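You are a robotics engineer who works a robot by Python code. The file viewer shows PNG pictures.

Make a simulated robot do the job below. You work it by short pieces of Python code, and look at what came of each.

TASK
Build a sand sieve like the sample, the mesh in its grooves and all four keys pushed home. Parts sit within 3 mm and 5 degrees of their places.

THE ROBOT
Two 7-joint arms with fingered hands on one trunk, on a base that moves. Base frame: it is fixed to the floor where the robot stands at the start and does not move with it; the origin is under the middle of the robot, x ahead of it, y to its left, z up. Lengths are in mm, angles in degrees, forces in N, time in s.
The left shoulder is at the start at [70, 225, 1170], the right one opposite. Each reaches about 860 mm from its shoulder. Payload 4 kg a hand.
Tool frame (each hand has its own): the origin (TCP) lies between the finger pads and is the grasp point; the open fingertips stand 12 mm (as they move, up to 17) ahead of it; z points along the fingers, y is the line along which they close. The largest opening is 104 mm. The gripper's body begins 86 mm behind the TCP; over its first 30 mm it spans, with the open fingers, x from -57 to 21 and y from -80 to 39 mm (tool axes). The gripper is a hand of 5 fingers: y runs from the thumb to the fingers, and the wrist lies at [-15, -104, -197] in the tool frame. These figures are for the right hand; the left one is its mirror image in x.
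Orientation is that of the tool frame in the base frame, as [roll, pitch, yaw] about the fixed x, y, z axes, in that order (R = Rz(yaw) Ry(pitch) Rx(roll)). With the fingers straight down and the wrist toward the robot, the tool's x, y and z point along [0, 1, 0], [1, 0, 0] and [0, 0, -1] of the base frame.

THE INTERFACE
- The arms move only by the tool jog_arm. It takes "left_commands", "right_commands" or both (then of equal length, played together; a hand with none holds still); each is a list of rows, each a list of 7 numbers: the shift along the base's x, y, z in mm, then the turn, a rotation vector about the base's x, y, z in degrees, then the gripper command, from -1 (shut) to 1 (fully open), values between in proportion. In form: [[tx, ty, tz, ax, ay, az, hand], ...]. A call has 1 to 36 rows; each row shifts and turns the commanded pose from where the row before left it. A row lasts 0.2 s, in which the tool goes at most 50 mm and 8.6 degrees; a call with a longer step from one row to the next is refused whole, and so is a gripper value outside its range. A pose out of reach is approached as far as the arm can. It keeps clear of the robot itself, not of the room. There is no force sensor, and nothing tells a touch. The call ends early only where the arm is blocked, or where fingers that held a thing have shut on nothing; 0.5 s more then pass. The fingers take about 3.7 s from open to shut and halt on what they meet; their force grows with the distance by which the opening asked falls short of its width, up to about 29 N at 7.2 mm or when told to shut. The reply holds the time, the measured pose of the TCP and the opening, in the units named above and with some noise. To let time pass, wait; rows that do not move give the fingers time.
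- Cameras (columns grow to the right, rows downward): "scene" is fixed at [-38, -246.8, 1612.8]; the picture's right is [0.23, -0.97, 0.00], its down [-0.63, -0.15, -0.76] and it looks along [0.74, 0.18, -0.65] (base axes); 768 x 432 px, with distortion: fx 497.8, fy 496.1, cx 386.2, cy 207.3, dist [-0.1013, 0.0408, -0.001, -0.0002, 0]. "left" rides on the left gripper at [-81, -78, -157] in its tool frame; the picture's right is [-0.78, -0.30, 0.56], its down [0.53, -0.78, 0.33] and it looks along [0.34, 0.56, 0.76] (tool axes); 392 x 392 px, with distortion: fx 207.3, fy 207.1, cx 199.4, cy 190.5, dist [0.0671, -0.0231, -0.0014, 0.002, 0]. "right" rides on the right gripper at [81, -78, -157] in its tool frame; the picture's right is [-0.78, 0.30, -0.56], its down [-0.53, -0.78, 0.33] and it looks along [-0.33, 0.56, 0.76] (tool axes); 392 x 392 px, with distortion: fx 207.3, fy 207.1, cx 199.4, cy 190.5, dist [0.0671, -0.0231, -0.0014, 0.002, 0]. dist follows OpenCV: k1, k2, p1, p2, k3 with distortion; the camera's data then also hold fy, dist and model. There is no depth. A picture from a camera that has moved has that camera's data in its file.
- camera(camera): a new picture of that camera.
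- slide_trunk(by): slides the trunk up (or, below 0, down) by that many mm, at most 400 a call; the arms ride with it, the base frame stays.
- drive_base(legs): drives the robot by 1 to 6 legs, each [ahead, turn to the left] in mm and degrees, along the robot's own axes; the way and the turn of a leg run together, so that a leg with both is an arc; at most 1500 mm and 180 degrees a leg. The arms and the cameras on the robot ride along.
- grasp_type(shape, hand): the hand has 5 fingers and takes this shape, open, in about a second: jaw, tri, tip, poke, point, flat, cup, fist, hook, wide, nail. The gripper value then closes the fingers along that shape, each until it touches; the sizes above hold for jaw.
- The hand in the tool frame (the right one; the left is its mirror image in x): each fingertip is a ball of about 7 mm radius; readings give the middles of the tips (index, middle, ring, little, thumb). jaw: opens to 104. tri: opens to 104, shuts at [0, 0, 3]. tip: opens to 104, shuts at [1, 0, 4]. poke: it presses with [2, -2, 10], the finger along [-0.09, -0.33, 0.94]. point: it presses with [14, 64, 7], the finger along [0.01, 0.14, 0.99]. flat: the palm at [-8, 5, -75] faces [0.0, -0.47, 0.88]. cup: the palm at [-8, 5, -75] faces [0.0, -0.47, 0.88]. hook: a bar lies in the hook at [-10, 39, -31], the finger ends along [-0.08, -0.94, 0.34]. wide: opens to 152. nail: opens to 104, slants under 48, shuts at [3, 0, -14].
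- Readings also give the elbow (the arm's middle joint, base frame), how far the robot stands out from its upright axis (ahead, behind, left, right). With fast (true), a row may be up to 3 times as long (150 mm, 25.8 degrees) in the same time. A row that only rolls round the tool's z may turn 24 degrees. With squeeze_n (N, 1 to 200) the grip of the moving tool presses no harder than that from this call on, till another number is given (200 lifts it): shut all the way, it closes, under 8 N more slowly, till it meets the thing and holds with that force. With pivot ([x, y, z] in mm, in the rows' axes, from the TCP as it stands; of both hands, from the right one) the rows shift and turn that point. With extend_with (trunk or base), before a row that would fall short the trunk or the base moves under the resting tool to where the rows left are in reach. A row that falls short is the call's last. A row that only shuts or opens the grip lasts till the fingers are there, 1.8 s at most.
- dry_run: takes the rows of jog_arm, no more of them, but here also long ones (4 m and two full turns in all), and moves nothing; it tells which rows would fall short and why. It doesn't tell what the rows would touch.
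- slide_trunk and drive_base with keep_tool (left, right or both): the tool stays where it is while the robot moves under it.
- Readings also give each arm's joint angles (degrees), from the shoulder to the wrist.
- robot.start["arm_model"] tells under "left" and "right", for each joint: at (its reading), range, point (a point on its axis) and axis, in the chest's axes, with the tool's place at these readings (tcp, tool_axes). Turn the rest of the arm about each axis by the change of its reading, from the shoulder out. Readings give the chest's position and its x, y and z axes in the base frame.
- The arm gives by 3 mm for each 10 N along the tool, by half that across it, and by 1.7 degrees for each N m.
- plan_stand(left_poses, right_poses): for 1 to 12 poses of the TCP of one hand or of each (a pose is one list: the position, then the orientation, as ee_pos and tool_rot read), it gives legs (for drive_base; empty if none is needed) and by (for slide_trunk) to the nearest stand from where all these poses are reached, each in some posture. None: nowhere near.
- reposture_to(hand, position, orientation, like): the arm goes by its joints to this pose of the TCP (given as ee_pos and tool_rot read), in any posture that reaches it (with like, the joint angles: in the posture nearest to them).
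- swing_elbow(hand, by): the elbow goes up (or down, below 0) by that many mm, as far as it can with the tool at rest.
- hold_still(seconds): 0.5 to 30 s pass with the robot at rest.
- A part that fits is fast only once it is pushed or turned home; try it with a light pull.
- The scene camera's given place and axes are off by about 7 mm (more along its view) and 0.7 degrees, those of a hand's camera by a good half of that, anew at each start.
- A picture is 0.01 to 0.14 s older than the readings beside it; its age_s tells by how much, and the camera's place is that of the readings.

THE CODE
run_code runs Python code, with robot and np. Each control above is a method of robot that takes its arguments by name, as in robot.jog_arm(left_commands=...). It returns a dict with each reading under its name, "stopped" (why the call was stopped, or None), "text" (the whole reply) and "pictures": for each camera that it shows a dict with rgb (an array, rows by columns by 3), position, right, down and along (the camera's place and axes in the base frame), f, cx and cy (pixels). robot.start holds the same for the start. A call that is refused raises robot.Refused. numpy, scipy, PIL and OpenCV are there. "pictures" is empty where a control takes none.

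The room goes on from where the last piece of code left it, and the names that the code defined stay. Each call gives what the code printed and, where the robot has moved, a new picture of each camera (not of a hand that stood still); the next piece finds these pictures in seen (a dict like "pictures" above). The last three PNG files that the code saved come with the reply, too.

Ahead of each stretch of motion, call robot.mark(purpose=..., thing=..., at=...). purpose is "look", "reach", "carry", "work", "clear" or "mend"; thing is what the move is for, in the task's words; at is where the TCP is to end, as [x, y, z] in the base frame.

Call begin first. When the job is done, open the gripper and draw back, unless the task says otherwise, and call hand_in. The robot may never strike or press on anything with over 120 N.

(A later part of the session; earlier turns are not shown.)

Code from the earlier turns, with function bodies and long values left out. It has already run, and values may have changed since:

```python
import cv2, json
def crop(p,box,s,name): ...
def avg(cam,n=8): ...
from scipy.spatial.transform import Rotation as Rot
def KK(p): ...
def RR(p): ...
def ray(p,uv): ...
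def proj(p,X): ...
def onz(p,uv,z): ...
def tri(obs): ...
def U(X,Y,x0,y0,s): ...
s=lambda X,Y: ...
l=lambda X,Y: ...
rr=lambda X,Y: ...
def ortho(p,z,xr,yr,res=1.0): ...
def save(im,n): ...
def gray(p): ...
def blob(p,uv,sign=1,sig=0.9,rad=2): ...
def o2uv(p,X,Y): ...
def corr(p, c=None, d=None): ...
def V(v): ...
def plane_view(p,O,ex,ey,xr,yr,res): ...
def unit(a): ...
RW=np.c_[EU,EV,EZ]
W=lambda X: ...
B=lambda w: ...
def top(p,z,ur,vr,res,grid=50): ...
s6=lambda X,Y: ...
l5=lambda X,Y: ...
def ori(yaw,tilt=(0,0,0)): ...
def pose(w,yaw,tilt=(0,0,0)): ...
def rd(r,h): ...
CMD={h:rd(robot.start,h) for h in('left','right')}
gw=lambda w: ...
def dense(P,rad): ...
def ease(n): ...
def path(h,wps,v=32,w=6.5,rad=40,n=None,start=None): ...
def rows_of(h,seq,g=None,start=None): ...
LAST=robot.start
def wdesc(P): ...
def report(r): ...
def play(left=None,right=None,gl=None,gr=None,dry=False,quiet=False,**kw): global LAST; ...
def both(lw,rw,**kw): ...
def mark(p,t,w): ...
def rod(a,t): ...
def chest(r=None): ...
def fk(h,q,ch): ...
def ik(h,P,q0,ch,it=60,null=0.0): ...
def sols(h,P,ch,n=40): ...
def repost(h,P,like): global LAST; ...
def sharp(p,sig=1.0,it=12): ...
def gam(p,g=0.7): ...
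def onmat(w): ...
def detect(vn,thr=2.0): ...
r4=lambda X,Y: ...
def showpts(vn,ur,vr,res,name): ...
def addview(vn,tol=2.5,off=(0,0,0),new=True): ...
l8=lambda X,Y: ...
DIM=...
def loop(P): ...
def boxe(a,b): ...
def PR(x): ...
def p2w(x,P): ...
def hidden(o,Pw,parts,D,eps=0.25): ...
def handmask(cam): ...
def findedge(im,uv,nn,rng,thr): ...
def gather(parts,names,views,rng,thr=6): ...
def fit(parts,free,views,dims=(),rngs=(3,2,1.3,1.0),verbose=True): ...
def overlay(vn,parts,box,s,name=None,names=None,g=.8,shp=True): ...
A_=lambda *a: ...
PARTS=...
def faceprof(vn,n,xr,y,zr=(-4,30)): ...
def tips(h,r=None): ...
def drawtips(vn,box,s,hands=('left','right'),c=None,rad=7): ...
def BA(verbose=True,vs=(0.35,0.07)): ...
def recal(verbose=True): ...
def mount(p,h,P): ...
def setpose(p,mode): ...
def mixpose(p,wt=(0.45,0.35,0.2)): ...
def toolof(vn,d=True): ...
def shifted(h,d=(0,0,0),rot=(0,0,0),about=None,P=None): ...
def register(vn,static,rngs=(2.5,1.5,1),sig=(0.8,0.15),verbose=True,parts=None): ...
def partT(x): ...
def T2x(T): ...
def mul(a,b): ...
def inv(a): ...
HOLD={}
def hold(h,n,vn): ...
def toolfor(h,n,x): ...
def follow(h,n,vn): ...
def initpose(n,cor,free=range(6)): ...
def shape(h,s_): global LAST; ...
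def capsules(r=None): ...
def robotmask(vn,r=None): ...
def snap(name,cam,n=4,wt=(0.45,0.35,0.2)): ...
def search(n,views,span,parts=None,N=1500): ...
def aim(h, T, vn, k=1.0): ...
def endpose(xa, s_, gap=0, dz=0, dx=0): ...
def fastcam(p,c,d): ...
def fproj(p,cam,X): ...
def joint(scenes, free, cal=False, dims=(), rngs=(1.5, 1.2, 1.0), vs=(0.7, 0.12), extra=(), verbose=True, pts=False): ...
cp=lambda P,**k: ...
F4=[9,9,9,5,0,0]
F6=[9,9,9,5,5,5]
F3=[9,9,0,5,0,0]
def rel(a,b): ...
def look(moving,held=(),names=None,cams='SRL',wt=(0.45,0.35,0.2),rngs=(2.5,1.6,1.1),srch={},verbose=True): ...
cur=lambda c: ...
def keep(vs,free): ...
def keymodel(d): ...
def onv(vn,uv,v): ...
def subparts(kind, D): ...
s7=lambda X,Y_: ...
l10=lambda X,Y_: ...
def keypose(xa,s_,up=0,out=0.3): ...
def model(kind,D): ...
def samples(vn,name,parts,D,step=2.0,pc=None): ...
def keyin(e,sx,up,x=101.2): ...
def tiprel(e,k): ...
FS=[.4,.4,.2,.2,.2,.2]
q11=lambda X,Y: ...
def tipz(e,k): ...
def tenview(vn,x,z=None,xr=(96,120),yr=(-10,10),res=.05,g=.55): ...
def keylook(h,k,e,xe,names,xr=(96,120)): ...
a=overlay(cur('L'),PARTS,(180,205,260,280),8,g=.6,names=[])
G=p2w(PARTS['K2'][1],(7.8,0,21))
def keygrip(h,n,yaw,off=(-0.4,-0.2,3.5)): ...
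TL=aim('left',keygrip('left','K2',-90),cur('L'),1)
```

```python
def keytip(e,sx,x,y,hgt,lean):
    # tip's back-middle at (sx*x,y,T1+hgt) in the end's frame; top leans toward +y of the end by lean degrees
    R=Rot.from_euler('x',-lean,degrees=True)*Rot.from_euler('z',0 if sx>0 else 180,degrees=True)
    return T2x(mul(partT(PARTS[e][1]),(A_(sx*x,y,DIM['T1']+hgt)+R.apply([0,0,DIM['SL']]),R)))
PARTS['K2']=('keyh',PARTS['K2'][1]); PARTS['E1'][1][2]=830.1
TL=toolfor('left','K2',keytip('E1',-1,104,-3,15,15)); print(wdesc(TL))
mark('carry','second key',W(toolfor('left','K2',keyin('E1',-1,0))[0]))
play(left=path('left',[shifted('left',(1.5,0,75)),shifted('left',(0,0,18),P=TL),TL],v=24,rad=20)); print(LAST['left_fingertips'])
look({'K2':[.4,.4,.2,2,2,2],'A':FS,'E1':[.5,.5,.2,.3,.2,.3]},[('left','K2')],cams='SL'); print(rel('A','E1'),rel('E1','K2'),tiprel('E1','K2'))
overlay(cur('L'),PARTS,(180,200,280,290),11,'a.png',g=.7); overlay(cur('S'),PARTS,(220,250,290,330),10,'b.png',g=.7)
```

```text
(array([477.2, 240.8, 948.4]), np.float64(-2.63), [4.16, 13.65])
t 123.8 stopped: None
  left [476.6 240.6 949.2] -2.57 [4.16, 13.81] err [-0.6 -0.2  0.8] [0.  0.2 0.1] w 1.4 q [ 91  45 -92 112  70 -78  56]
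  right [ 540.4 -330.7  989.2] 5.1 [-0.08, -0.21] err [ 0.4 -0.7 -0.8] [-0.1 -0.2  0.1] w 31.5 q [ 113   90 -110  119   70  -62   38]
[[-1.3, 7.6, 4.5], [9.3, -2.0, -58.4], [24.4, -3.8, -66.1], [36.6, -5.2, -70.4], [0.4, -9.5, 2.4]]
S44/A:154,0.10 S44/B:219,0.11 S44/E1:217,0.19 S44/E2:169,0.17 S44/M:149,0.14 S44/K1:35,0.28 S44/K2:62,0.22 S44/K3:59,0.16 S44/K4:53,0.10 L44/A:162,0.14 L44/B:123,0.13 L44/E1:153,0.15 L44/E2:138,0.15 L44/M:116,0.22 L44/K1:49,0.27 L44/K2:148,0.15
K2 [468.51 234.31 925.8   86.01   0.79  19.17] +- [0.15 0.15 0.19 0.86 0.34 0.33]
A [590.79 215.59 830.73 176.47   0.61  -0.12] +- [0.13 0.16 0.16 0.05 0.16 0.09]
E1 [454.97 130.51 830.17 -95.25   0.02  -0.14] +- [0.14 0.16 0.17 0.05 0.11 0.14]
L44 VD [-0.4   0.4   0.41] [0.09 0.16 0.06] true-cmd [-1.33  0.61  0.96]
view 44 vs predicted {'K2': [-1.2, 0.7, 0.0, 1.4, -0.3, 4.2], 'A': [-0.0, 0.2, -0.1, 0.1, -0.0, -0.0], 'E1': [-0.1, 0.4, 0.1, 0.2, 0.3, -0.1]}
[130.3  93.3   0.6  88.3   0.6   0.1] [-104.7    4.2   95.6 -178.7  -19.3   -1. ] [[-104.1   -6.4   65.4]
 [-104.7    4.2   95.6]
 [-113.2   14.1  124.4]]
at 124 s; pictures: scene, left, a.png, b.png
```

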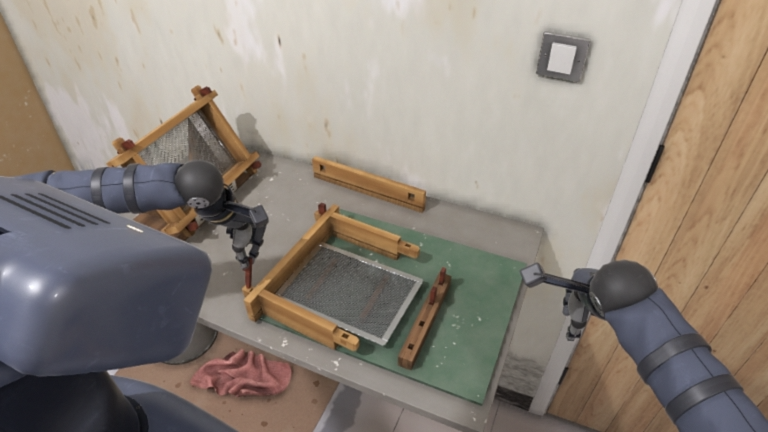

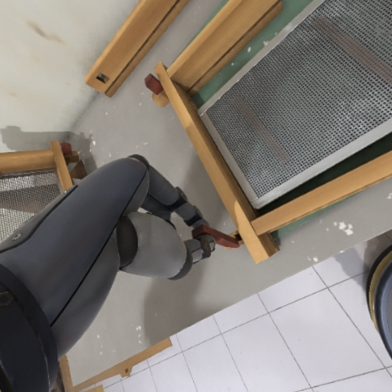

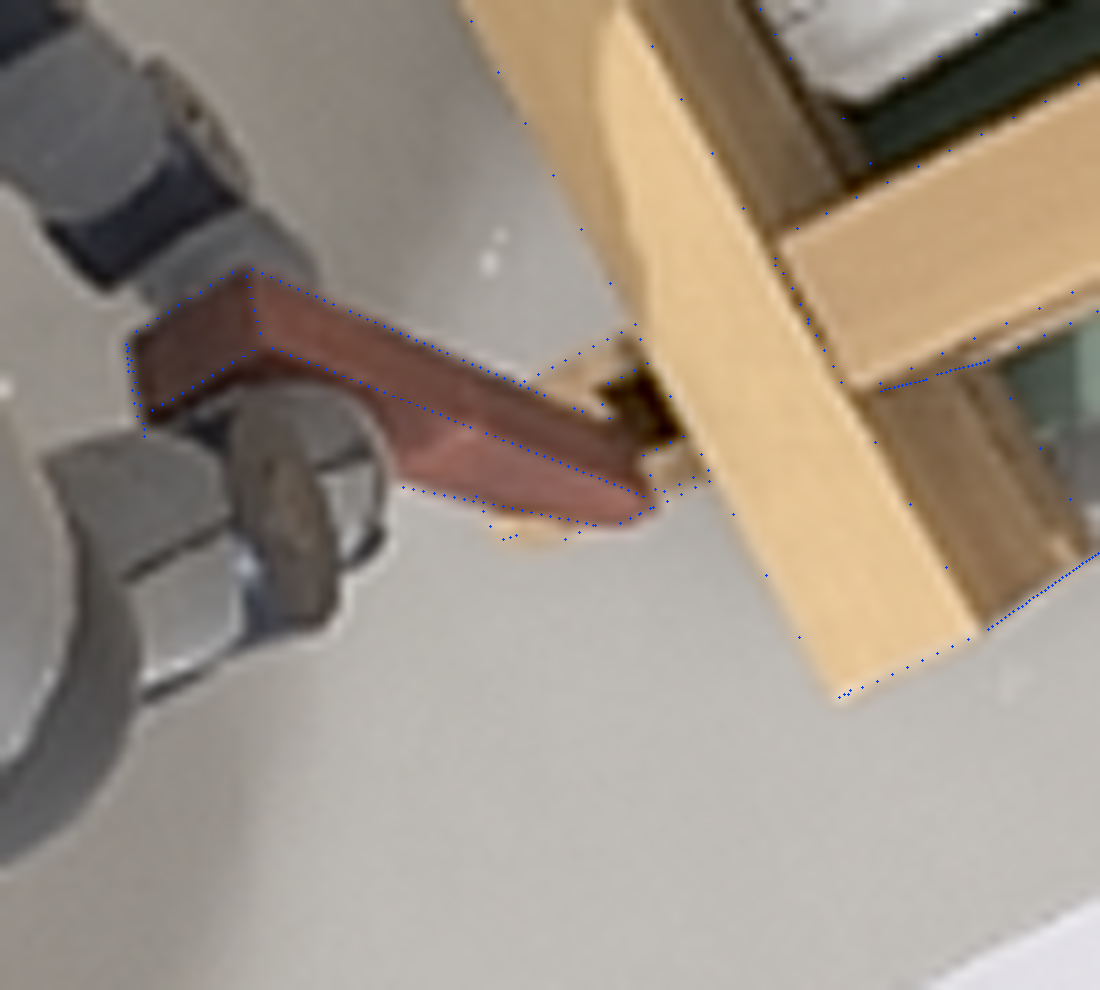

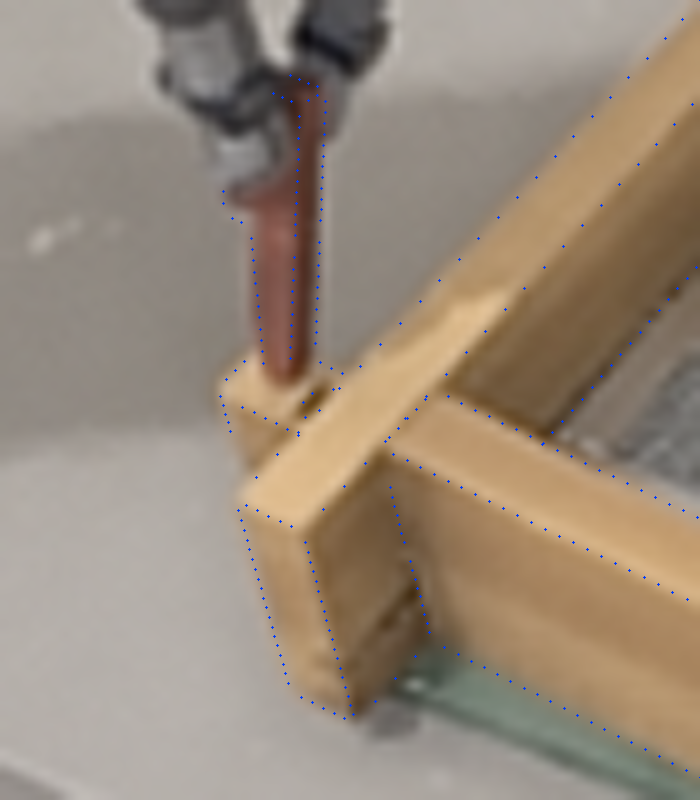

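```python
keep([cur(c) for c in 'SL'],{'A':F4,'E1':F4,'E2':F4,'M':F4,'K1':F6,'K2':F6})
hold('left','K2',cur('L'))
play(left=path('left',[aim('left',toolfor('left','K2',keytip('E1',-1,103,y_,h_,18)),cur('L')) for y_,h_ in((-5,6),(-3,3))],v=3.5,rad=2))
look({'K2':[.3,.3,.2,1,1,1]},[('left','K2')],cams='SL',verbose=False); print(rel('E1','K2'),tiprel('E1','K2')[0],W(toolof(cur('L'))[0]-CMD['left'][0]))
save(tenview(cur('L'),PARTS['E1'][1],xr=(-120,-96)),'a.png')
```

```text
t 125.1 stopped: None
  left [480.  238.5 937.6] -3.66 [4.82, 12.2] err [ 0.7 -0.1  1.3] [-0.  -0.   0.2] w 0.7 q [ 90  45 -93 112  66 -76  56]
  right [ 540.2 -330.5  989.4] 5.1 [-0.08, -0.21] err [ 0.2 -0.5 -0.6] [-0.1 -0.2  0.1] w 31.5 q [ 113   90 -110  119   70  -62   38]
view 45 vs predicted {'K2': [-1.1, 0.4, -0.0, 0.2, -0.5, 0.0]}
[-102.9    7.6   83.  -179.7  -17.7   -0.6] [-102.6   -2.2   52.6] [-0.6  0.4  1.2]
at 125 s; pictures: scene, left, a.png
```

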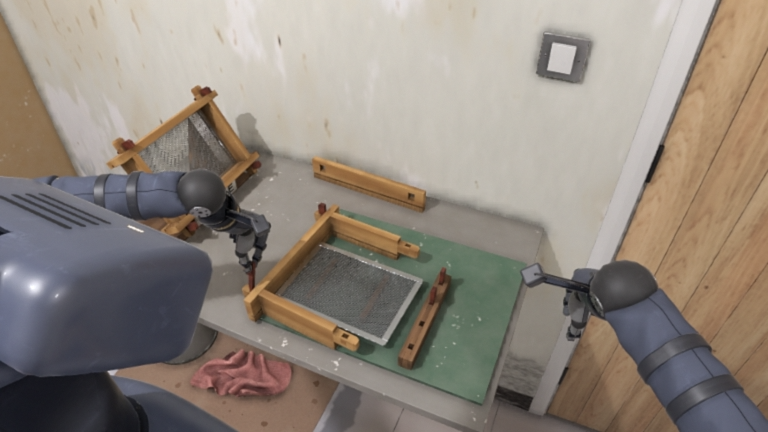

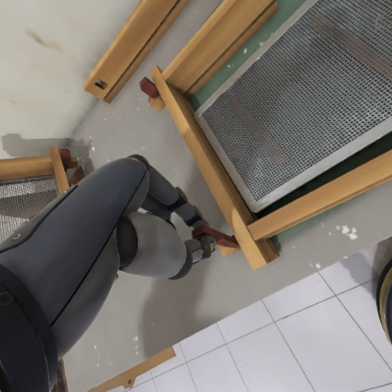

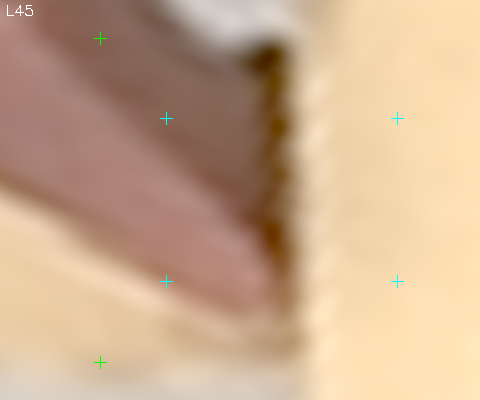

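```python
hold('left','K2',cur('L'))
mark('work','second key',W(toolfor('left','K2',keyin('E1',-1,0))[0]))
def tipin(h,k,e,sx,yb=0.0,x=102.8,sg=1,lean=18):
    st=[(-1.3,1.4,1),(-.2,.2,1),(.7,-1,1),(.9,-2,1),(.2,-2.8,.85),(-.1,-3.4,.6),(-.1,-4.2,.35),(0,-5.5,.12),(0,-8,0)]
    return [aim(h,toolfor(h,k,keytip(e,sx,x,sg*y_+yb,h_,sg*l_*lean)),cur(h[0].upper())) for y_,h_,l_ in st]
play(left=tipin('left','K2','E1',-1,.4))
look({'K2':[.4,.4,.4,2,2,2],'A':FS,'E1':[.5,.5,.2,.3,.2,.3]},[('left','K2')],cams='SL',wt=(0,.6,.4)); print(rel('A','E1'),rel('E1','K2'),tiprel('E1','K2')[0],W(toolof(cur('L'))[0]-CMD['left'][0]))
overlay(cur('L'),PARTS,(180,200,280,290),9,'a.png',g=.7)
```

```text
t 127.2 stopped: None
  left [464.4 238.5 930.2] -3.39 [3.68, -5.62] err [-0.2 -1.   2.3] [-0.1 -0.1  0.1] w 0.7 q [ 86  54 -96 128  41 -70  70]
  right [ 540.2 -330.5  989.5] 5.1 [-0.08, -0.21] err [ 0.2 -0.5 -0.5] [-0.1 -0.2  0.1] w 31.5 q [ 114   90 -110  119   70  -63   38]
S46/A:154,0.11 S46/B:220,0.10 S46/E1:211,0.17 S46/E2:174,0.18 S46/M:150,0.15 S46/K1:35,0.27 S46/K2:45,0.28 S46/K3:59,0.18 S46/K4:53,0.11 L46/A:192,0.11 L46/B:188,0.18 L46/E1:149,0.25 L46/E2:185,0.17 L46/M:101,0.18 L46/K1:42,0.39 L46/K2:114,0.18
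K2 [464.33 232.32 905.06  86.43  -0.77   0.47] +- [0.25 0.23 0.33 1.13 0.61 0.58]
A [590.66 215.58 830.67 176.5    0.58  -0.03] +- [0.18 0.16 0.18 0.06 0.15 0.09]
E1 [455.23 130.69 830.17 -95.21   0.12  -0.46] +- [0.16 0.17 0.19 0.07 0.12 0.16]
L46 VD [1.01 0.78 0.93] [ 0.15  0.42 -0.11] true-cmd [-0.28  0.19  2.24]
view 46 vs predicted {'K2': [-0.5, 0.8, 0.4, 1.8, -0.6, 0.7], 'A': [-0.1, -0.0, -0.1, 0.0, -0.0, 0.1], 'E1': [0.3, 0.2, -0.0, 0.0, 0.1, -0.3]}
[130.   93.    0.4  88.3   0.4   0.5] [-102.2    0.4   74.6 -178.4   -0.9   -1. ] [-101.7   -0.    42.6] [-0.3  0.2  2.2]
at 127 s; pictures: scene, left, a.png
```

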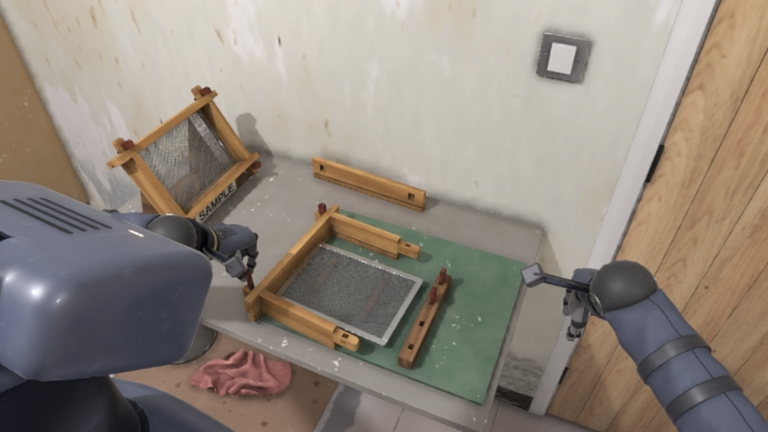

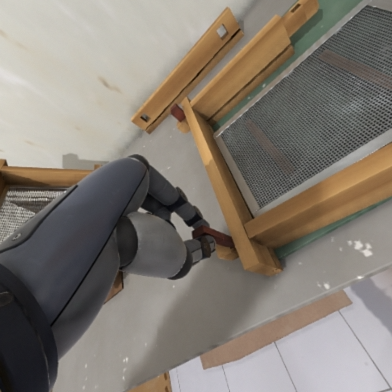

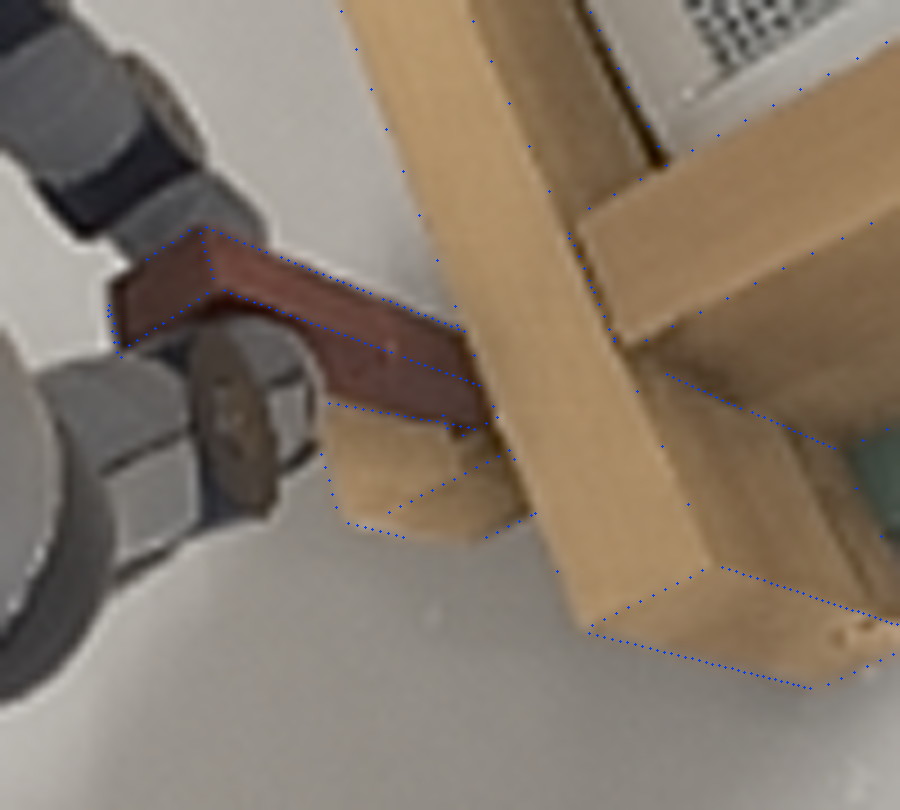

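```python
hold('left','K2',cur('L'))
play(left=path('left',[shifted('left',(-.3,-1,-8)),shifted('left',(-.4,-1.2,-30))],v=5,rad=3),quiet=True)
look({'K2':[.5,.5,.5,1,1,1],'A':[.5,.5,.3,.3,1,.3],'E1':[1,.5,1,1,1,.5]},[('left','K2')],cams='SL',wt=(0,.6,.4),verbose=False); print(rel('A','E1'),rel('E1','K2'),W(toolof(cur('L'))[0]),W(toolof(cur('L'))[0]-CMD['left'][0]))
a=overlay(cur('L'),PARTS,(180,205,260,280),8,g=.6,names=[])
play(left=path('left',[shifted('left',(.3,0,7.5))],v=3),quiet=True)
look({'K2':[.5,.5,.5,1,1,1],'A':[.5,.5,2,.3,1,1],'E1':[1,.5,2,1,2,1]},[('left','K2')],cams='SL',wt=(0,.6,.4)); print(rel('A','E1'),rel('E1','K2'),W(toolof(cur('L'))[0]))
save(np.hstack([a,overlay(cur('L'),PARTS,(180,205,260,280),8,g=.6)]),'a.png')
```

```text
view 47 vs predicted {'K2': [0.3, 0.9, 1.0, -0.0, -0.7, 0.0], 'A': [-0.0, -0.2, -0.2, 0.2, 0.5, -0.1], 'E1': [0.5, -0.3, -0.7, 0.5, 0.3, -0.1]}
[129.8  92.6   0.7  88.6   0.5   0.5] [-101.4    0.6   45.9 -178.8   -0.4   -2.1] [463.3 238.4 901.5] [-0.9  0.1  3.6]
S48/A:144,0.10 S48/B:220,0.11 S48/E1:194,0.17 S48/E2:178,0.15 S48/M:150,0.14 S48/K1:33,0.37 S48/K2:12,0.22 S48/K3:59,0.18 S48/K4:53,0.10 L48/A:181,0.14 L48/B:179,0.15 L48/E1:130,0.18 L48/E2:168,0.13 L48/M:94,0.25 L48/K1:42,0.40 L48/K2:69,0.18
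K2 [463.58 230.86 882.27  86.69  -1.39  -0.92] +- [0.34 0.3  0.39 0.82 0.67 0.67]
A [590.48 215.17 830.11 176.68   0.37  -0.13] +- [0.33 0.24 0.46 0.07 0.28 0.14]
E1 [455.86 130.67 829.44 -94.55   0.63  -0.37] +- [0.35 0.34 0.75 0.1  0.18 0.21]
L48 VD [-0.43  0.6  -0.44] [0.07 0.07 0.03] true-cmd [-1.33  0.48  1.33]
view 48 vs predicted {'K2': [-0.4, 0.4, 0.2, 0.2, -0.4, -1.1], 'A': [-0.1, -0.3, -0.4, -0.0, -0.7, -0.0], 'E1': [0.2, 0.3, -0.0, 0.1, 0.2, 0.2]}
[129.5  92.1   0.2  88.8  -0.3   0.2] [-101.1    0.    51.7 -178.8    0.7   -2. ] [463.2 238.8 906.7]
at 130 s; pictures: scene, left, a.png
```

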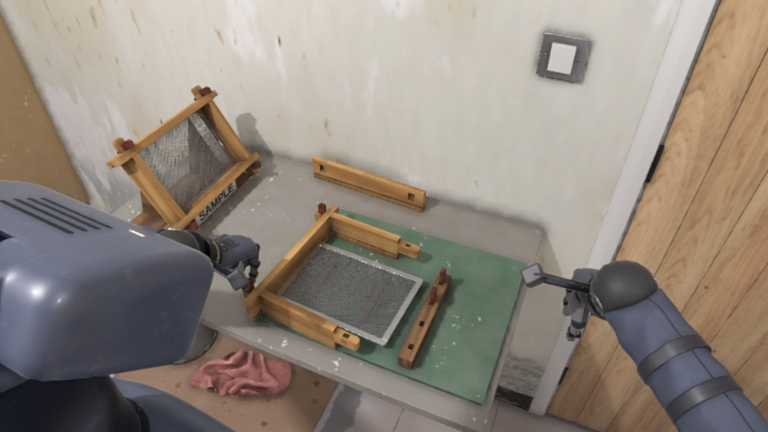

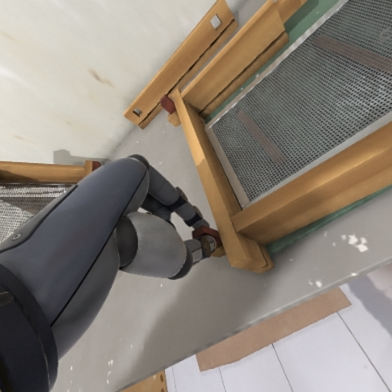

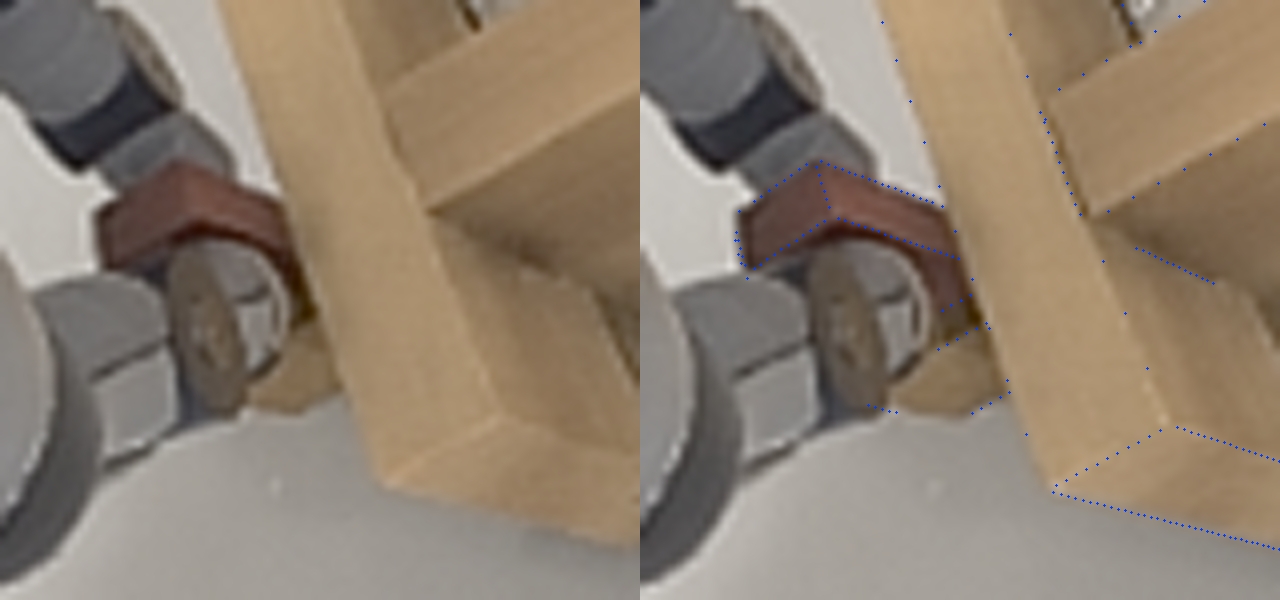

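```python
import inspect
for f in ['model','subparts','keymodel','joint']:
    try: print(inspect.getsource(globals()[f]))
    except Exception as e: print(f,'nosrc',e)
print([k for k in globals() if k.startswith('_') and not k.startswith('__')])
save(cv2.resize(gam(V('S48'),.8),None,fx=2,fy=2,interpolation=cv2.INTER_CUBIC),'s.png')
```

```text
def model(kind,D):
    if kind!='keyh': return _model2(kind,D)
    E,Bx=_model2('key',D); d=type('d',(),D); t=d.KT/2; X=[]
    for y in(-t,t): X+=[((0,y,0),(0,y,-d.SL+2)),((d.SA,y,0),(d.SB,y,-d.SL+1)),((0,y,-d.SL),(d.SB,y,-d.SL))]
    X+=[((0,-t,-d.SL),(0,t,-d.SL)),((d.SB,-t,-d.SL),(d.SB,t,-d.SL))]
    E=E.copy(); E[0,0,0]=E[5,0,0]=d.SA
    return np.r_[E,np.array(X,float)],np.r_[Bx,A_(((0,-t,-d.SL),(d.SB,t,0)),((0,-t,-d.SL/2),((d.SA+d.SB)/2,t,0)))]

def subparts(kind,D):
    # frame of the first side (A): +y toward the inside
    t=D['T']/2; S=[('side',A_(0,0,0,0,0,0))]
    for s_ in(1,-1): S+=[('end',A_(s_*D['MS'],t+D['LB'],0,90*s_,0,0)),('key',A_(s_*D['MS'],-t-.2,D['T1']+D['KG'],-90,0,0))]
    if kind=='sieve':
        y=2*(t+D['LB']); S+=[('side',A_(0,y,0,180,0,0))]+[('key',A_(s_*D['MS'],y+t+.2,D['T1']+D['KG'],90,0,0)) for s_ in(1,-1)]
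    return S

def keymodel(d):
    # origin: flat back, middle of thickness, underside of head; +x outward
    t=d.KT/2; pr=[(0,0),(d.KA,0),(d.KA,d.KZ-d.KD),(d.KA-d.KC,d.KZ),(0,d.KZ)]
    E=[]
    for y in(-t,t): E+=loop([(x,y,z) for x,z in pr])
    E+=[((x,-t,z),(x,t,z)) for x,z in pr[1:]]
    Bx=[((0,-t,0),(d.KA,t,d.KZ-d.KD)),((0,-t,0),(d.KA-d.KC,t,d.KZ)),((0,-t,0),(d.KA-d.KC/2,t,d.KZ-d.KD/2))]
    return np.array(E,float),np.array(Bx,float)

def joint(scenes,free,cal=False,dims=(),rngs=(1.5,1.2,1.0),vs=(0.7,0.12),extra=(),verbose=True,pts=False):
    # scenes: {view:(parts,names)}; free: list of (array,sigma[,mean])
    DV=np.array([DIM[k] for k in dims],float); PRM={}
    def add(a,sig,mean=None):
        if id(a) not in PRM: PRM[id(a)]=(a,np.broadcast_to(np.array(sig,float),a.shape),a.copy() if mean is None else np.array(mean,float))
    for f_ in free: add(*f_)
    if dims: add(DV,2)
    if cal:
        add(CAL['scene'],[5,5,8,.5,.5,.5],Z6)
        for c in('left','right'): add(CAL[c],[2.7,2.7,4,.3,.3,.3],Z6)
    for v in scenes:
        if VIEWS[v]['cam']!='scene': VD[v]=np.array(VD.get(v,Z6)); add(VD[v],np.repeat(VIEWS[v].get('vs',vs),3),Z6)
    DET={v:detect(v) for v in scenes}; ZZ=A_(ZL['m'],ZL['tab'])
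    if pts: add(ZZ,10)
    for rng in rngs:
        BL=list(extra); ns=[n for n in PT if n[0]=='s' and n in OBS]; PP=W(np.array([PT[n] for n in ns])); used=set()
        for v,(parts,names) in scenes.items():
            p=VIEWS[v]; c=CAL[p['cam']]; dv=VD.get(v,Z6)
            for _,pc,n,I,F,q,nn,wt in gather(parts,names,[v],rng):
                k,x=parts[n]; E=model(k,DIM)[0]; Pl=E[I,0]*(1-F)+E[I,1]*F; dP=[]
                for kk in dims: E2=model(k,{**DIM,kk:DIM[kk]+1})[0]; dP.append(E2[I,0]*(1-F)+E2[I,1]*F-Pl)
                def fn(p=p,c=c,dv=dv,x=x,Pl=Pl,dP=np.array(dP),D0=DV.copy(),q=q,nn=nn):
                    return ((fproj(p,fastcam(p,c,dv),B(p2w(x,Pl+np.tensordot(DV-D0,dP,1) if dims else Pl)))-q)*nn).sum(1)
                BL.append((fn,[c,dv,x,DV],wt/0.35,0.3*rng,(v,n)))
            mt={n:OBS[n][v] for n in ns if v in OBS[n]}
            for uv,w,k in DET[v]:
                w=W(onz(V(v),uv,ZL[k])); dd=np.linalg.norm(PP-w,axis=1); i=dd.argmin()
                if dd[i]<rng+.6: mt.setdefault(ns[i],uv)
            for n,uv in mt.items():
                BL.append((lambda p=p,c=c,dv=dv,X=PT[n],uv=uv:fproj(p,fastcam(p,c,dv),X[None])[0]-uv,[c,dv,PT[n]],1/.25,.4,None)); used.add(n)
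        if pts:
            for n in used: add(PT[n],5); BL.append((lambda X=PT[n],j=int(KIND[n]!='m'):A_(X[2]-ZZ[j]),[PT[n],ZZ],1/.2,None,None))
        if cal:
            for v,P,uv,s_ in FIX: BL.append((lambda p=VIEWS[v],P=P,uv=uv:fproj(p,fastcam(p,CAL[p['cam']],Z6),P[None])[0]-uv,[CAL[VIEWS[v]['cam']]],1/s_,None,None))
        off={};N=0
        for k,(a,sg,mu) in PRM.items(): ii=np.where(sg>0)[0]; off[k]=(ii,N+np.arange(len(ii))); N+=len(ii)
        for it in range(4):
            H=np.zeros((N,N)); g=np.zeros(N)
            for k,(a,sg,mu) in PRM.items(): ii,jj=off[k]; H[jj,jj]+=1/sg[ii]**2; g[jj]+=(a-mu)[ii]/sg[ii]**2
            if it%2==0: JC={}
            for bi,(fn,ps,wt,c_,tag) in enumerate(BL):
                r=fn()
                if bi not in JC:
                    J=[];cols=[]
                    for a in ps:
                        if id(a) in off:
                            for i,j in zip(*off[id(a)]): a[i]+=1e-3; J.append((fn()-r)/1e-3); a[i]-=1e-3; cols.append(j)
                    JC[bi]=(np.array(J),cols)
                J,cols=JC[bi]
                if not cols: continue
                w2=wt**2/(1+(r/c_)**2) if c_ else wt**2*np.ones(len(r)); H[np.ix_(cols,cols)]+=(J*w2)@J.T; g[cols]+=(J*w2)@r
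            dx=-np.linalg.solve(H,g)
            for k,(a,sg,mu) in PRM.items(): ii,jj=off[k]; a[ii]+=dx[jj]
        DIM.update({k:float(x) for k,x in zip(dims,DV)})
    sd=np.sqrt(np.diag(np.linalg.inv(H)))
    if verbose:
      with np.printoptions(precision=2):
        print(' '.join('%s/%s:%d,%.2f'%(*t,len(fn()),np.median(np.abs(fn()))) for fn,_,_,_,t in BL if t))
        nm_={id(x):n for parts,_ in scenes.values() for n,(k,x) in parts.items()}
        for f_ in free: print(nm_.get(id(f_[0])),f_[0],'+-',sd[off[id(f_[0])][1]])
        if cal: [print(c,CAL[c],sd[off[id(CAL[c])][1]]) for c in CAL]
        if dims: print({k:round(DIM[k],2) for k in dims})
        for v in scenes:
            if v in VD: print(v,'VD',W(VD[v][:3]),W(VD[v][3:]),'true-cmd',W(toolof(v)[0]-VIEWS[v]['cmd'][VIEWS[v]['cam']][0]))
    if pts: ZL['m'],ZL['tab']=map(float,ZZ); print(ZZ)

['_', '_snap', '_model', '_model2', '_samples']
at 130 s; pictures: s.png
```

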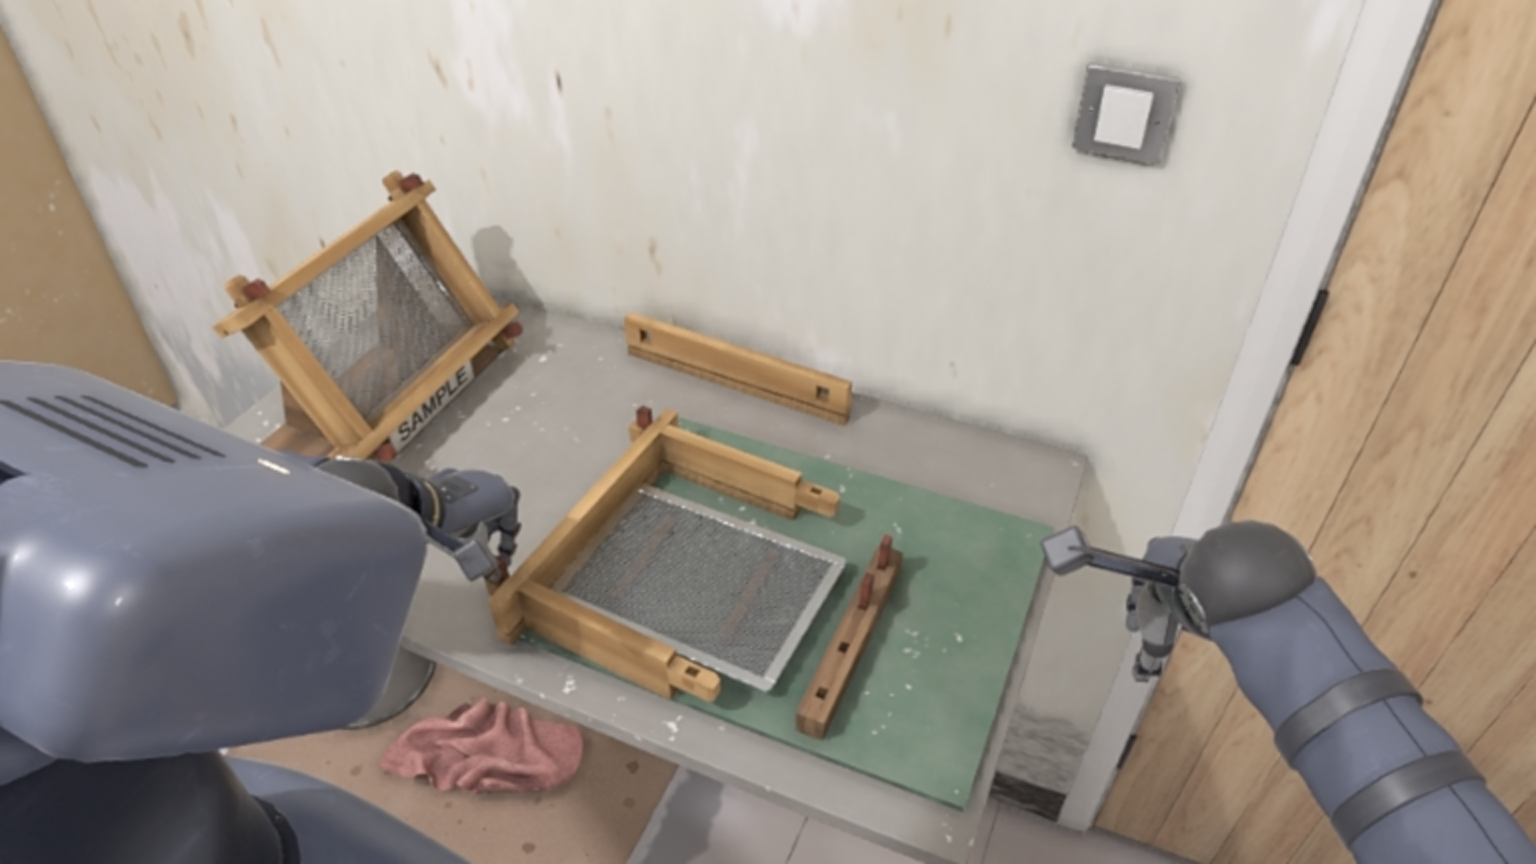

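```python
def endgrip(n,x,z=43,tilt=(0,0,0)):
    e=PARTS[n][1]; return pose(p2w(e,(x,0,z)),(e[3]+180)%180-90,tilt)
GL=endgrip('E2',40.6); GRr=endgrip('E1',-40.6); print(wdesc(GL),wdesc(GRr))
mid0=(W(GL[0])+W(GRr[0]))/2; m=PARTS['M'][1]
def frameposes(t,mid1,ang,lift=40,G=None):
    c=mid0+(mid1-mid0)*t
    return [shifted(h,np.r_[(c-mid0)[:2],lift],(0,0,ang*t),about=mid0,P=P) for h,P in zip(('left','right'),G or (GL,GRr))]
fw=A_(np.cos(np.radians(m[3]-90)),np.sin(np.radians(m[3]-90)),0)
mid2=m[:3]-fw*40.6; mid1=mid2-fw*185; ang=m[3]-wdesc(GL)[1]; print(mid0,mid1,mid2,ang)
Ls=[shifted('left',(0,0,45)),shifted('left',(0,0,70),P=GL),GL]; Rs=[shifted('right',(-20,150,0)),shifted('right',(0,0,70),P=GRr),GRr]
for t in(0,.25,.5,.75,1):
    a,b=frameposes(t,mid1,ang); Ls.append(a); Rs.append(b)
for mm in(mid1,(mid1+mid2)/2,mid2):
    a,b=frameposes(1,mm,ang,4); Ls.append(a); Rs.append(b)
r=play(Ls,Rs,dry=True)
print({k:v for k,v in r.items() if k not in('text','pictures')})
for h,S in(('left',Ls),('right',Rs)):
    q=LAST[h+'_joint angles']
    for P in S:
        q,e,Pj=ik(h,P,q,chest(),80,.3); print(h,wdesc(P),np.round(q),round(e,1),W(Pj[3]))
```

```text
(array([715. , 155. , 872.8]), np.float64(-4.73), [0.0, 0.0]) (array([458.8, 170.7, 872.9]), np.float64(-4.55), [0.0, 0.0])
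[586.9 162.8 872.8] [342.5  93.  851.5] [527.2  83.5 851.5] 91.79049437201618
11 left hand would fall short: row 8, 9 (row 8: joint 6, 7 at its end (1 is at the shoulder); short by 11.0 mm and 2.0 degrees; another posture of the arm reaches the last pose; with extend_with the robot looks for a place from which the rows are in reach)
left fingertips at the last pose, as now bent (base frame): [[561.0, 125.0, 874.0], [549.0, 118.0, 936.0], [533.0, 120.0, 944.0], [521.0, 122.0, 949.0], [556.0, 109.0, 875.0]]
right fingertips at the last pose, as now bent (base frame): [[505.0, -109.0, 872.0], [521.0, -112.0, 872.0], [531.0, -145.0, 931.0], [543.0, -149.0, 938.0], [503.0, -156.0, 873.0]]
{'stopped': None, 'left hand would fall short': 'row 8, 9 (row 8: joint 6, 7 at its end (1 is at the shoulder); short by 11.0 mm and 2.0 degrees; another posture of the arm reaches the last pose; with extend_with the robot looks for a place from which the rows are in reach)', 'left fingertips at the last pose, as now bent (base frame)': [[561.0, 125.0, 874.0], [549.0, 118.0, 936.0], [533.0, 120.0, 944.0], [521.0, 122.0, 949.0], [556.0, 109.0, 875.0]], 'right fingertips at the last pose, as now bent (base frame)': [[505.0, -109.0, 872.0], [521.0, -112.0, 872.0], [531.0, -145.0, 931.0], [543.0, -149.0, 938.0], [503.0, -156.0, 873.0]]}
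left (array([464.5, 238.3, 950.4]), np.float64(-3.47), [3.74, -5.51]) [ 77.  53. -81. 129.  43. -77.  64.] 0.0 [ 193.5  519.  1121.3]
left (array([715. , 155. , 942.8]), np.float64(-4.73), [0.0, 0.0]) [ 80.  11. -74.  56.  55. -64.  32.] 0.0 [ 343.2  331.6 1113. ]
left (array([715. , 155. , 872.8]), np.float64(-4.73), [0.0, 0.0]) [ 72.   9. -71.  53.  48. -59.  31.] 0.0 [ 336.1  320.9 1070.6]
left (array([715. , 155. , 912.8]), np.float64(-4.73), [0.0, 0.0]) [ 76.  10. -71.  55.  51. -62.  31.] 0.0 [ 340.1  327.4 1091.8]
left (array([646.8, 188.1, 912.8]), np.float64(18.21), [0.0, 0.0]) [ 78.  21. -82.  79.  44. -77.  69.] 0.0 [ 319.4  385.3 1104.9]
left (array([559.5, 214.4, 912.8]), np.float64(41.16), [0.0, 0.0]) [ 89.  27. -98.  98.  51. -91. 105.] 0.0 [ 307.3  416.9 1156.3]
left (array([457.1, 227.1, 912.8]), np.float64(64.11), [0.0, 0.0]) [ 100.   27. -112.  114.   68. -100.  141.] 0.0 [ 303.3  417.6 1211.5]
left (array([346.3, 221.3, 912.8]), np.float64(87.06), [0.0, 0.0]) [ 112.   20. -123.  127.   91.  -95.  172.] 30.9 [ 307.9  381.3 1273.9]
left (array([346.3, 221.3, 876.8]), np.float64(87.06), [0.0, 0.0]) [  97.   24. -116.  125.   81. -105.  172.] 35.7 [ 314.3  403.6 1195.9]
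left (array([438.7, 216.6, 876.8]), np.float64(87.06), [0.0, 0.0]) [  98.   20. -116.  106.   80. -101.  164.] 0.0 [ 326.4  380.  1203.6]
left (array([531.1, 211.8, 876.8]), np.float64(87.06), [0.0, 0.0]) [  94.   13. -112.   84.   76. -101.  148.] 0.0 [ 342.5  346.8 1180.3]
right (array([ 520., -180.,  990.]), np.float64(5.0), [0.0, 0.0]) [ 84.  70. -79. 130.  58. -79.  66.] 0.0 [ 289.6 -485.6 1157.6]
right (array([458.8, 170.7, 942.9]), np.float64(-4.55), [0.0, 0.0]) [ 100.   -1. -103.   99.   64.  -91.  116.] 0.0 [ 425.1 -128.5 1216.7]
right (array([458.8, 170.7, 872.9]), np.float64(-4.55), [0.0, 0.0]) [  85.   -1. -102.   96.   50.  -94.  115.] 0.0 [ 427.9 -130.9 1133.4]
right (array([458.8, 170.7, 912.9]), np.float64(-4.55), [0.0, 0.0]) [  94.   -1. -103.   98.   58.  -92.  116.] 0.0 [ 428.7 -128.5 1182.8]
right (array([404.8, 102.7, 912.9]), np.float64(18.4), [0.0, 0.0]) [  90.   15. -101.  124.   47.  -88.  104.] 0.0 [ 438.8 -222.3 1163.8]
right (array([369.9,  41.4, 912.9]), np.float64(41.34), [0.0, 0.0]) [ 78.  34. -92. 139.  41. -81.  75.] 0.0 [ 410.1 -329.8 1105.3]
right (array([350. ,  -6.1, 912.9]), np.float64(64.29), [0.0, 0.0]) [ 65.  51. -78. 143.  52. -68.  38.] 0.0 [ 351.5 -413.5 1074.6]
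right (array([338.6, -35.2, 912.9]), np.float64(87.24), [0.0, 0.0]) [ 59.  58. -71. 140.  74. -60.   1.] 0.0 [ 318.9 -447.5 1076. ]
right (array([338.6, -35.2, 876.9]), np.float64(87.24), [0.0, 0.0]) [ 50.  57. -69. 138.  68. -59.  -2.] 0.0 [ 305.3 -446.6 1047.7]
right (array([431. , -40. , 876.9]), np.float64(87.24), [0.0, 0.0]) [ 54.  54. -65. 121.  81. -60. -18.] 0.0 [ 323.6 -431.5 1050.1]
right (array([523.4, -44.7, 876.9]), np.float64(87.24), [0.0, 0.0]) [ 57.  47. -62. 101.  89. -65. -33.] 0.0 [ 350.6 -399.2 1046. ]
at 130 s; pictures: scene
```

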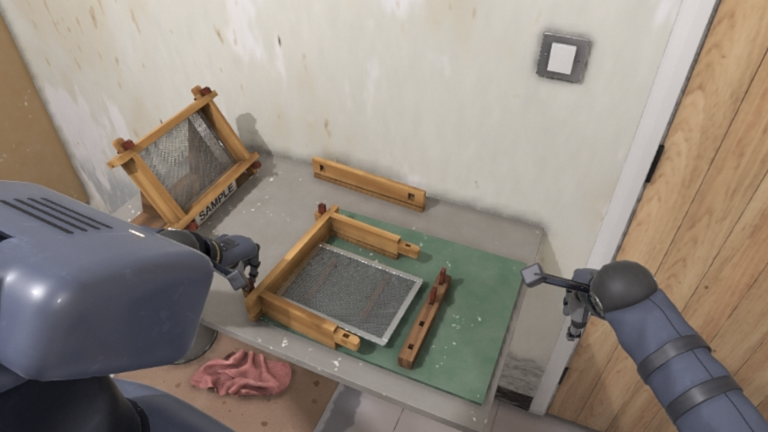

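```python
for pl in(-20,-10,10,20):
    GL=endgrip('E2',40.6); ax=W(GL[1].apply([0,1,0])); GL=shifted('left',rot=ax*pl,P=GL)
    Ls=[shifted('left',(0,0,45)),shifted('left',(0,0,70),P=GL),GL]; Rs=[shifted('right',(-20,150,0)),shifted('right',(0,0,70),P=GRr),GRr]
    for t in(0,.25,.5,.75,1):
        a,b=frameposes(t,mid1,ang); Ls.append(a); Rs.append(b)
    for mm in(mid1,(mid1+mid2)/2,mid2):
        a,b=frameposes(1,mm,ang,4); Ls.append(a); Rs.append(b)
    r=robot.dry_run(left_commands=rows_of('left',Ls),right_commands=rows_of('right',Rs)); print(pl,r['text'].split('left fingertips')[0][:300])
    for dz in(0,80,160):
        q=LAST['left_joint angles']; ch=chest(); ch=(ch[0]+A_(0,0,dz),ch[1]); o=[]
        for i,P in enumerate(Ls):
            q,e,Pj=ik('left',P,q,ch,80,.3)
            if i in(2,8): o.append((np.round(q).astype(int).tolist(),round(e,1),W(Pj[3])))
        print('   ',dz,o)
```

```text
-20 left hand would fall short: row 8, 9, 10 (row 8: joint 6, 7 at its end (1 is at the shoulder); short by 48.0 mm and 10.0 degrees; another posture of the arm reaches the last pose; with extend_with the robot looks for a place from which the rows are in reach)

    0 [([68, 13, -62, 50, 66, -51, 21], np.float64(0.0), array([ 322.6,  342.1, 1052.1])), ([71, 31, -99, 138, 48, -115, 172], np.float64(118.2), array([ 279.6,  429.8, 1068.3]))]
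    80 [([62, 8, -60, 39, 67, -43, 12], np.float64(0.0), array([ 318.6,  312.9, 1102.2])), ([-15, -10, -27, 128, -56, -98, 88], np.float64(0.0), array([-21.3, 158.5, 929.4]))]
    160 [([61, -3, -56, 12, 79, -34, -13], np.float64(7.9), array([ 334.7,  227.2, 1194.3])), ([-17, -4, -26, 117, -51, -90, 101], np.float64(0.0), array([ -39.5,  189.2, 1007.2]))]
-10 left hand would fall short: row 8, 9, 10 (row 8: joint 6, 7 at its end (1 is at the shoulder); short by 31.0 mm and 7.0 degrees; another posture of the arm reaches the last pose; with extend_with the robot looks for a place from which the rows are in reach)

    0 [([70, 12, -67, 52, 57, -54, 27], np.float64(0.0), array([ 329.3,  334.5, 1062.9])), ([80, 30, -102, 132, 63, -115, 172], np.float64(67.7), array([ 294.8,  427.4, 1113.2]))]
    80 [([64, 7, -66, 42, 55, -46, 21], np.float64(0.0), array([ 322.9,  308.6, 1108.7])), ([64, 30, -101, 124, 45, -115, 172], np.float64(40.2), array([ 265.2,  425.8, 1112. ]))]
    160 [([62, -5, -61, 15, 63, -33, 1], np.float64(0.0), array([ 328.2,  241.1, 1180.2])), ([-12, -9, -24, 114, -51, -97, 91], np.float64(0.0), array([  -8.2,  168.2, 1005.4]))]
10 every row is in reach

    0 [([73, 6, -74, 52, 40, -63, 33], np.float64(0.0), array([ 342.1,  302.6, 1075.2])), ([105, 19, -124, 119, 93, -96, 169], np.float64(0.0), array([ 321.7,  375.9, 1239.4]))]
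    80 [([66, 2, -72, 43, 34, -54, 31], np.float64(0.0), array([ 332.4,  277.1, 1115.8])), ([84, 22, -117, 112, 76, -104, 169], np.float64(0.0), array([ 318.8,  393.6, 1206.8]))]
    160 [([62, -9, -69, 18, 32, -38, 25], np.float64(0.0), array([ 327.9,  214.3, 1181. ])), ([63, 24, -105, 103, 57, -110, 161], np.float64(0.0), array([ 280.7,  396.2, 1181.3]))]
20 every row is in reach

    0 [([73, 2, -76, 50, 33, -68, 33], np.float64(0.0), array([ 346.6,  280. , 1076.3])), ([106, 16, -126, 111, 101, -96, 158], np.float64(0.0), array([ 327.3,  362. , 1242.4]))]
    80 [([66, -3, -74, 40, 25, -59, 33], np.float64(0.0), array([ 335.4,  252.1, 1116.9])), ([89, 18, -122, 105, 87, -100, 159], np.float64(0.0), array([ 331.9,  372. , 1229.1]))]
    160 [([62, -15, -71, 10, 21, -40, 29], np.float64(3.0), array([ 326.7,  162.9, 1195.2])), ([71, 19, -115, 95, 72, -104, 156], np.float64(0.0), array([ 310.6,  373.6, 1216.3]))]
at 130 s; pictures: scene
```

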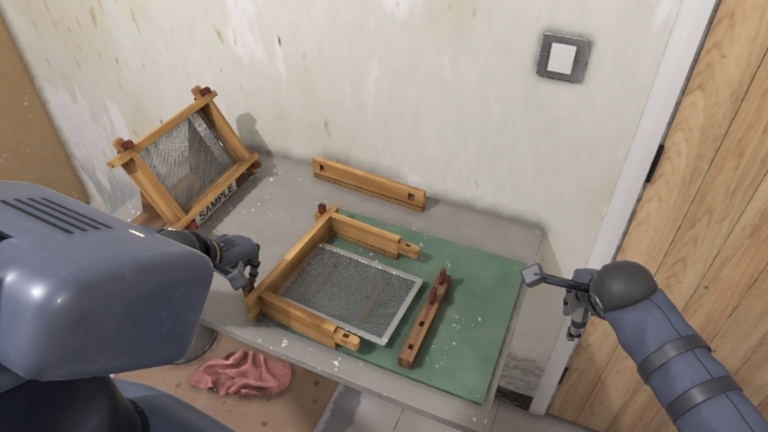

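```python
T=shifted('left',(-.3,0,-6)); mark('work','key',W(T[0]))
r=play(path('left',[T],n=3))
up=shifted('left',(20,-6,52)); mark('clear','key',W(up[0]))
r=play([CMD['left']],gl=gw(22),quiet=True)
r=play(path('left',[shifted('left',(0,0,26)),up],v=20,rad=12))
look({'K2':[2,2,4,4,3,3],'E1':F6,'E2':F6,'A':F6,'M':F3},names=['A','E1','E2','K2','M','K3','K4'],cams='SL')
print(rel('E1','K2'),rel('A','E1'),rel('A','E2'))
overlay(cur('L'),PARTS,(100,80,300,280),5,'o.png')
```

```text
t 131.2 stopped: None
  left [462.8 237.7 901.7] -3.38 [3.59, -5.51] err [-1.4 -0.6  2.3] [-0.2 -0.   0.1] w 0.6 q [ 82  53 -97 127  36 -69  72]
  right [ 540.3 -330.4  989.5] 5.1 [-0.08, -0.21] err [ 0.3 -0.4 -0.5] [-0.1 -0.2  0.1] w 31.5 q [ 114   90 -110  119   70  -63   38]
t 133.9 stopped: None
  left [482.  231.3 953.3] -3.47 [3.48, -5.41] err [-2.2 -1.   1.9] [-0.3  0.1 -0. ] w 22.9 q [ 89  51 -94 125  46 -71  68]
  right [ 540.1 -330.5  989.4] 5.1 [-0.08, -0.21] err [ 0.1 -0.5 -0.6] [-0.1 -0.2  0.1] w 31.5 q [ 114   90 -110  119   70  -63   38]
S49/A:154,0.13 S49/E1:200,0.15 S49/E2:176,0.12 S49/K2:38,0.12 S49/M:148,0.11 S49/K3:59,0.16 S49/K4:53,0.11 L49/A:187,0.12 L49/E1:120,0.13 L49/E2:204,0.11 L49/K2:75,0.17 L49/M:126,0.09
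K2 [463.04 230.79 877.58  84.96  -1.2    1.26] +- [0.7  0.76 1.09 0.91 1.33 0.94]
E1 [455.7  129.54 829.28 -94.84  -0.13  -0.46] +- [0.33 0.43 0.74 0.11 0.19 0.19]
E2 [712.29 114.7  829.65  85.44  -0.11  -0.21] +- [0.43 0.19 0.35 0.17 0.15 0.43]
A [590.33 215.1  830.38 176.74   0.3   -0.14] +- [0.26 0.29 0.46 0.07 0.28 0.13]
M [567.99  80.98 851.5   86.94   0.     0.  ] +- [0.16 0.19 0.11]
L49 VD [-0.32  0.87 -0.27] [0.05 0.02 0.02] true-cmd [-1.25  0.84  0.97]
view 49 vs predicted {'K2': [-0.5, -0.1, -4.7, -1.7, 0.2, 2.2], 'E1': [-0.2, -1.1, -0.2, -0.3, -0.8, -0.1], 'E2': [0.5, 0.4, -0.3, 0.2, 0.1, 0.0], 'A': [-0.2, -0.1, 0.3, 0.1, -0.1, -0.0], 'M': [0.2, -0.5, 0.0, -0.1, 0.0, 0.0]}
[-101.4   -0.8   48.5  179.8   -1.6   -1.2] [129.6  93.1  -0.3  88.4   0.4   0.3] [-127.5   93.3   -0.5  -91.3    0.4    0.1]
at 134 s; pictures: scene, left, o.png
```

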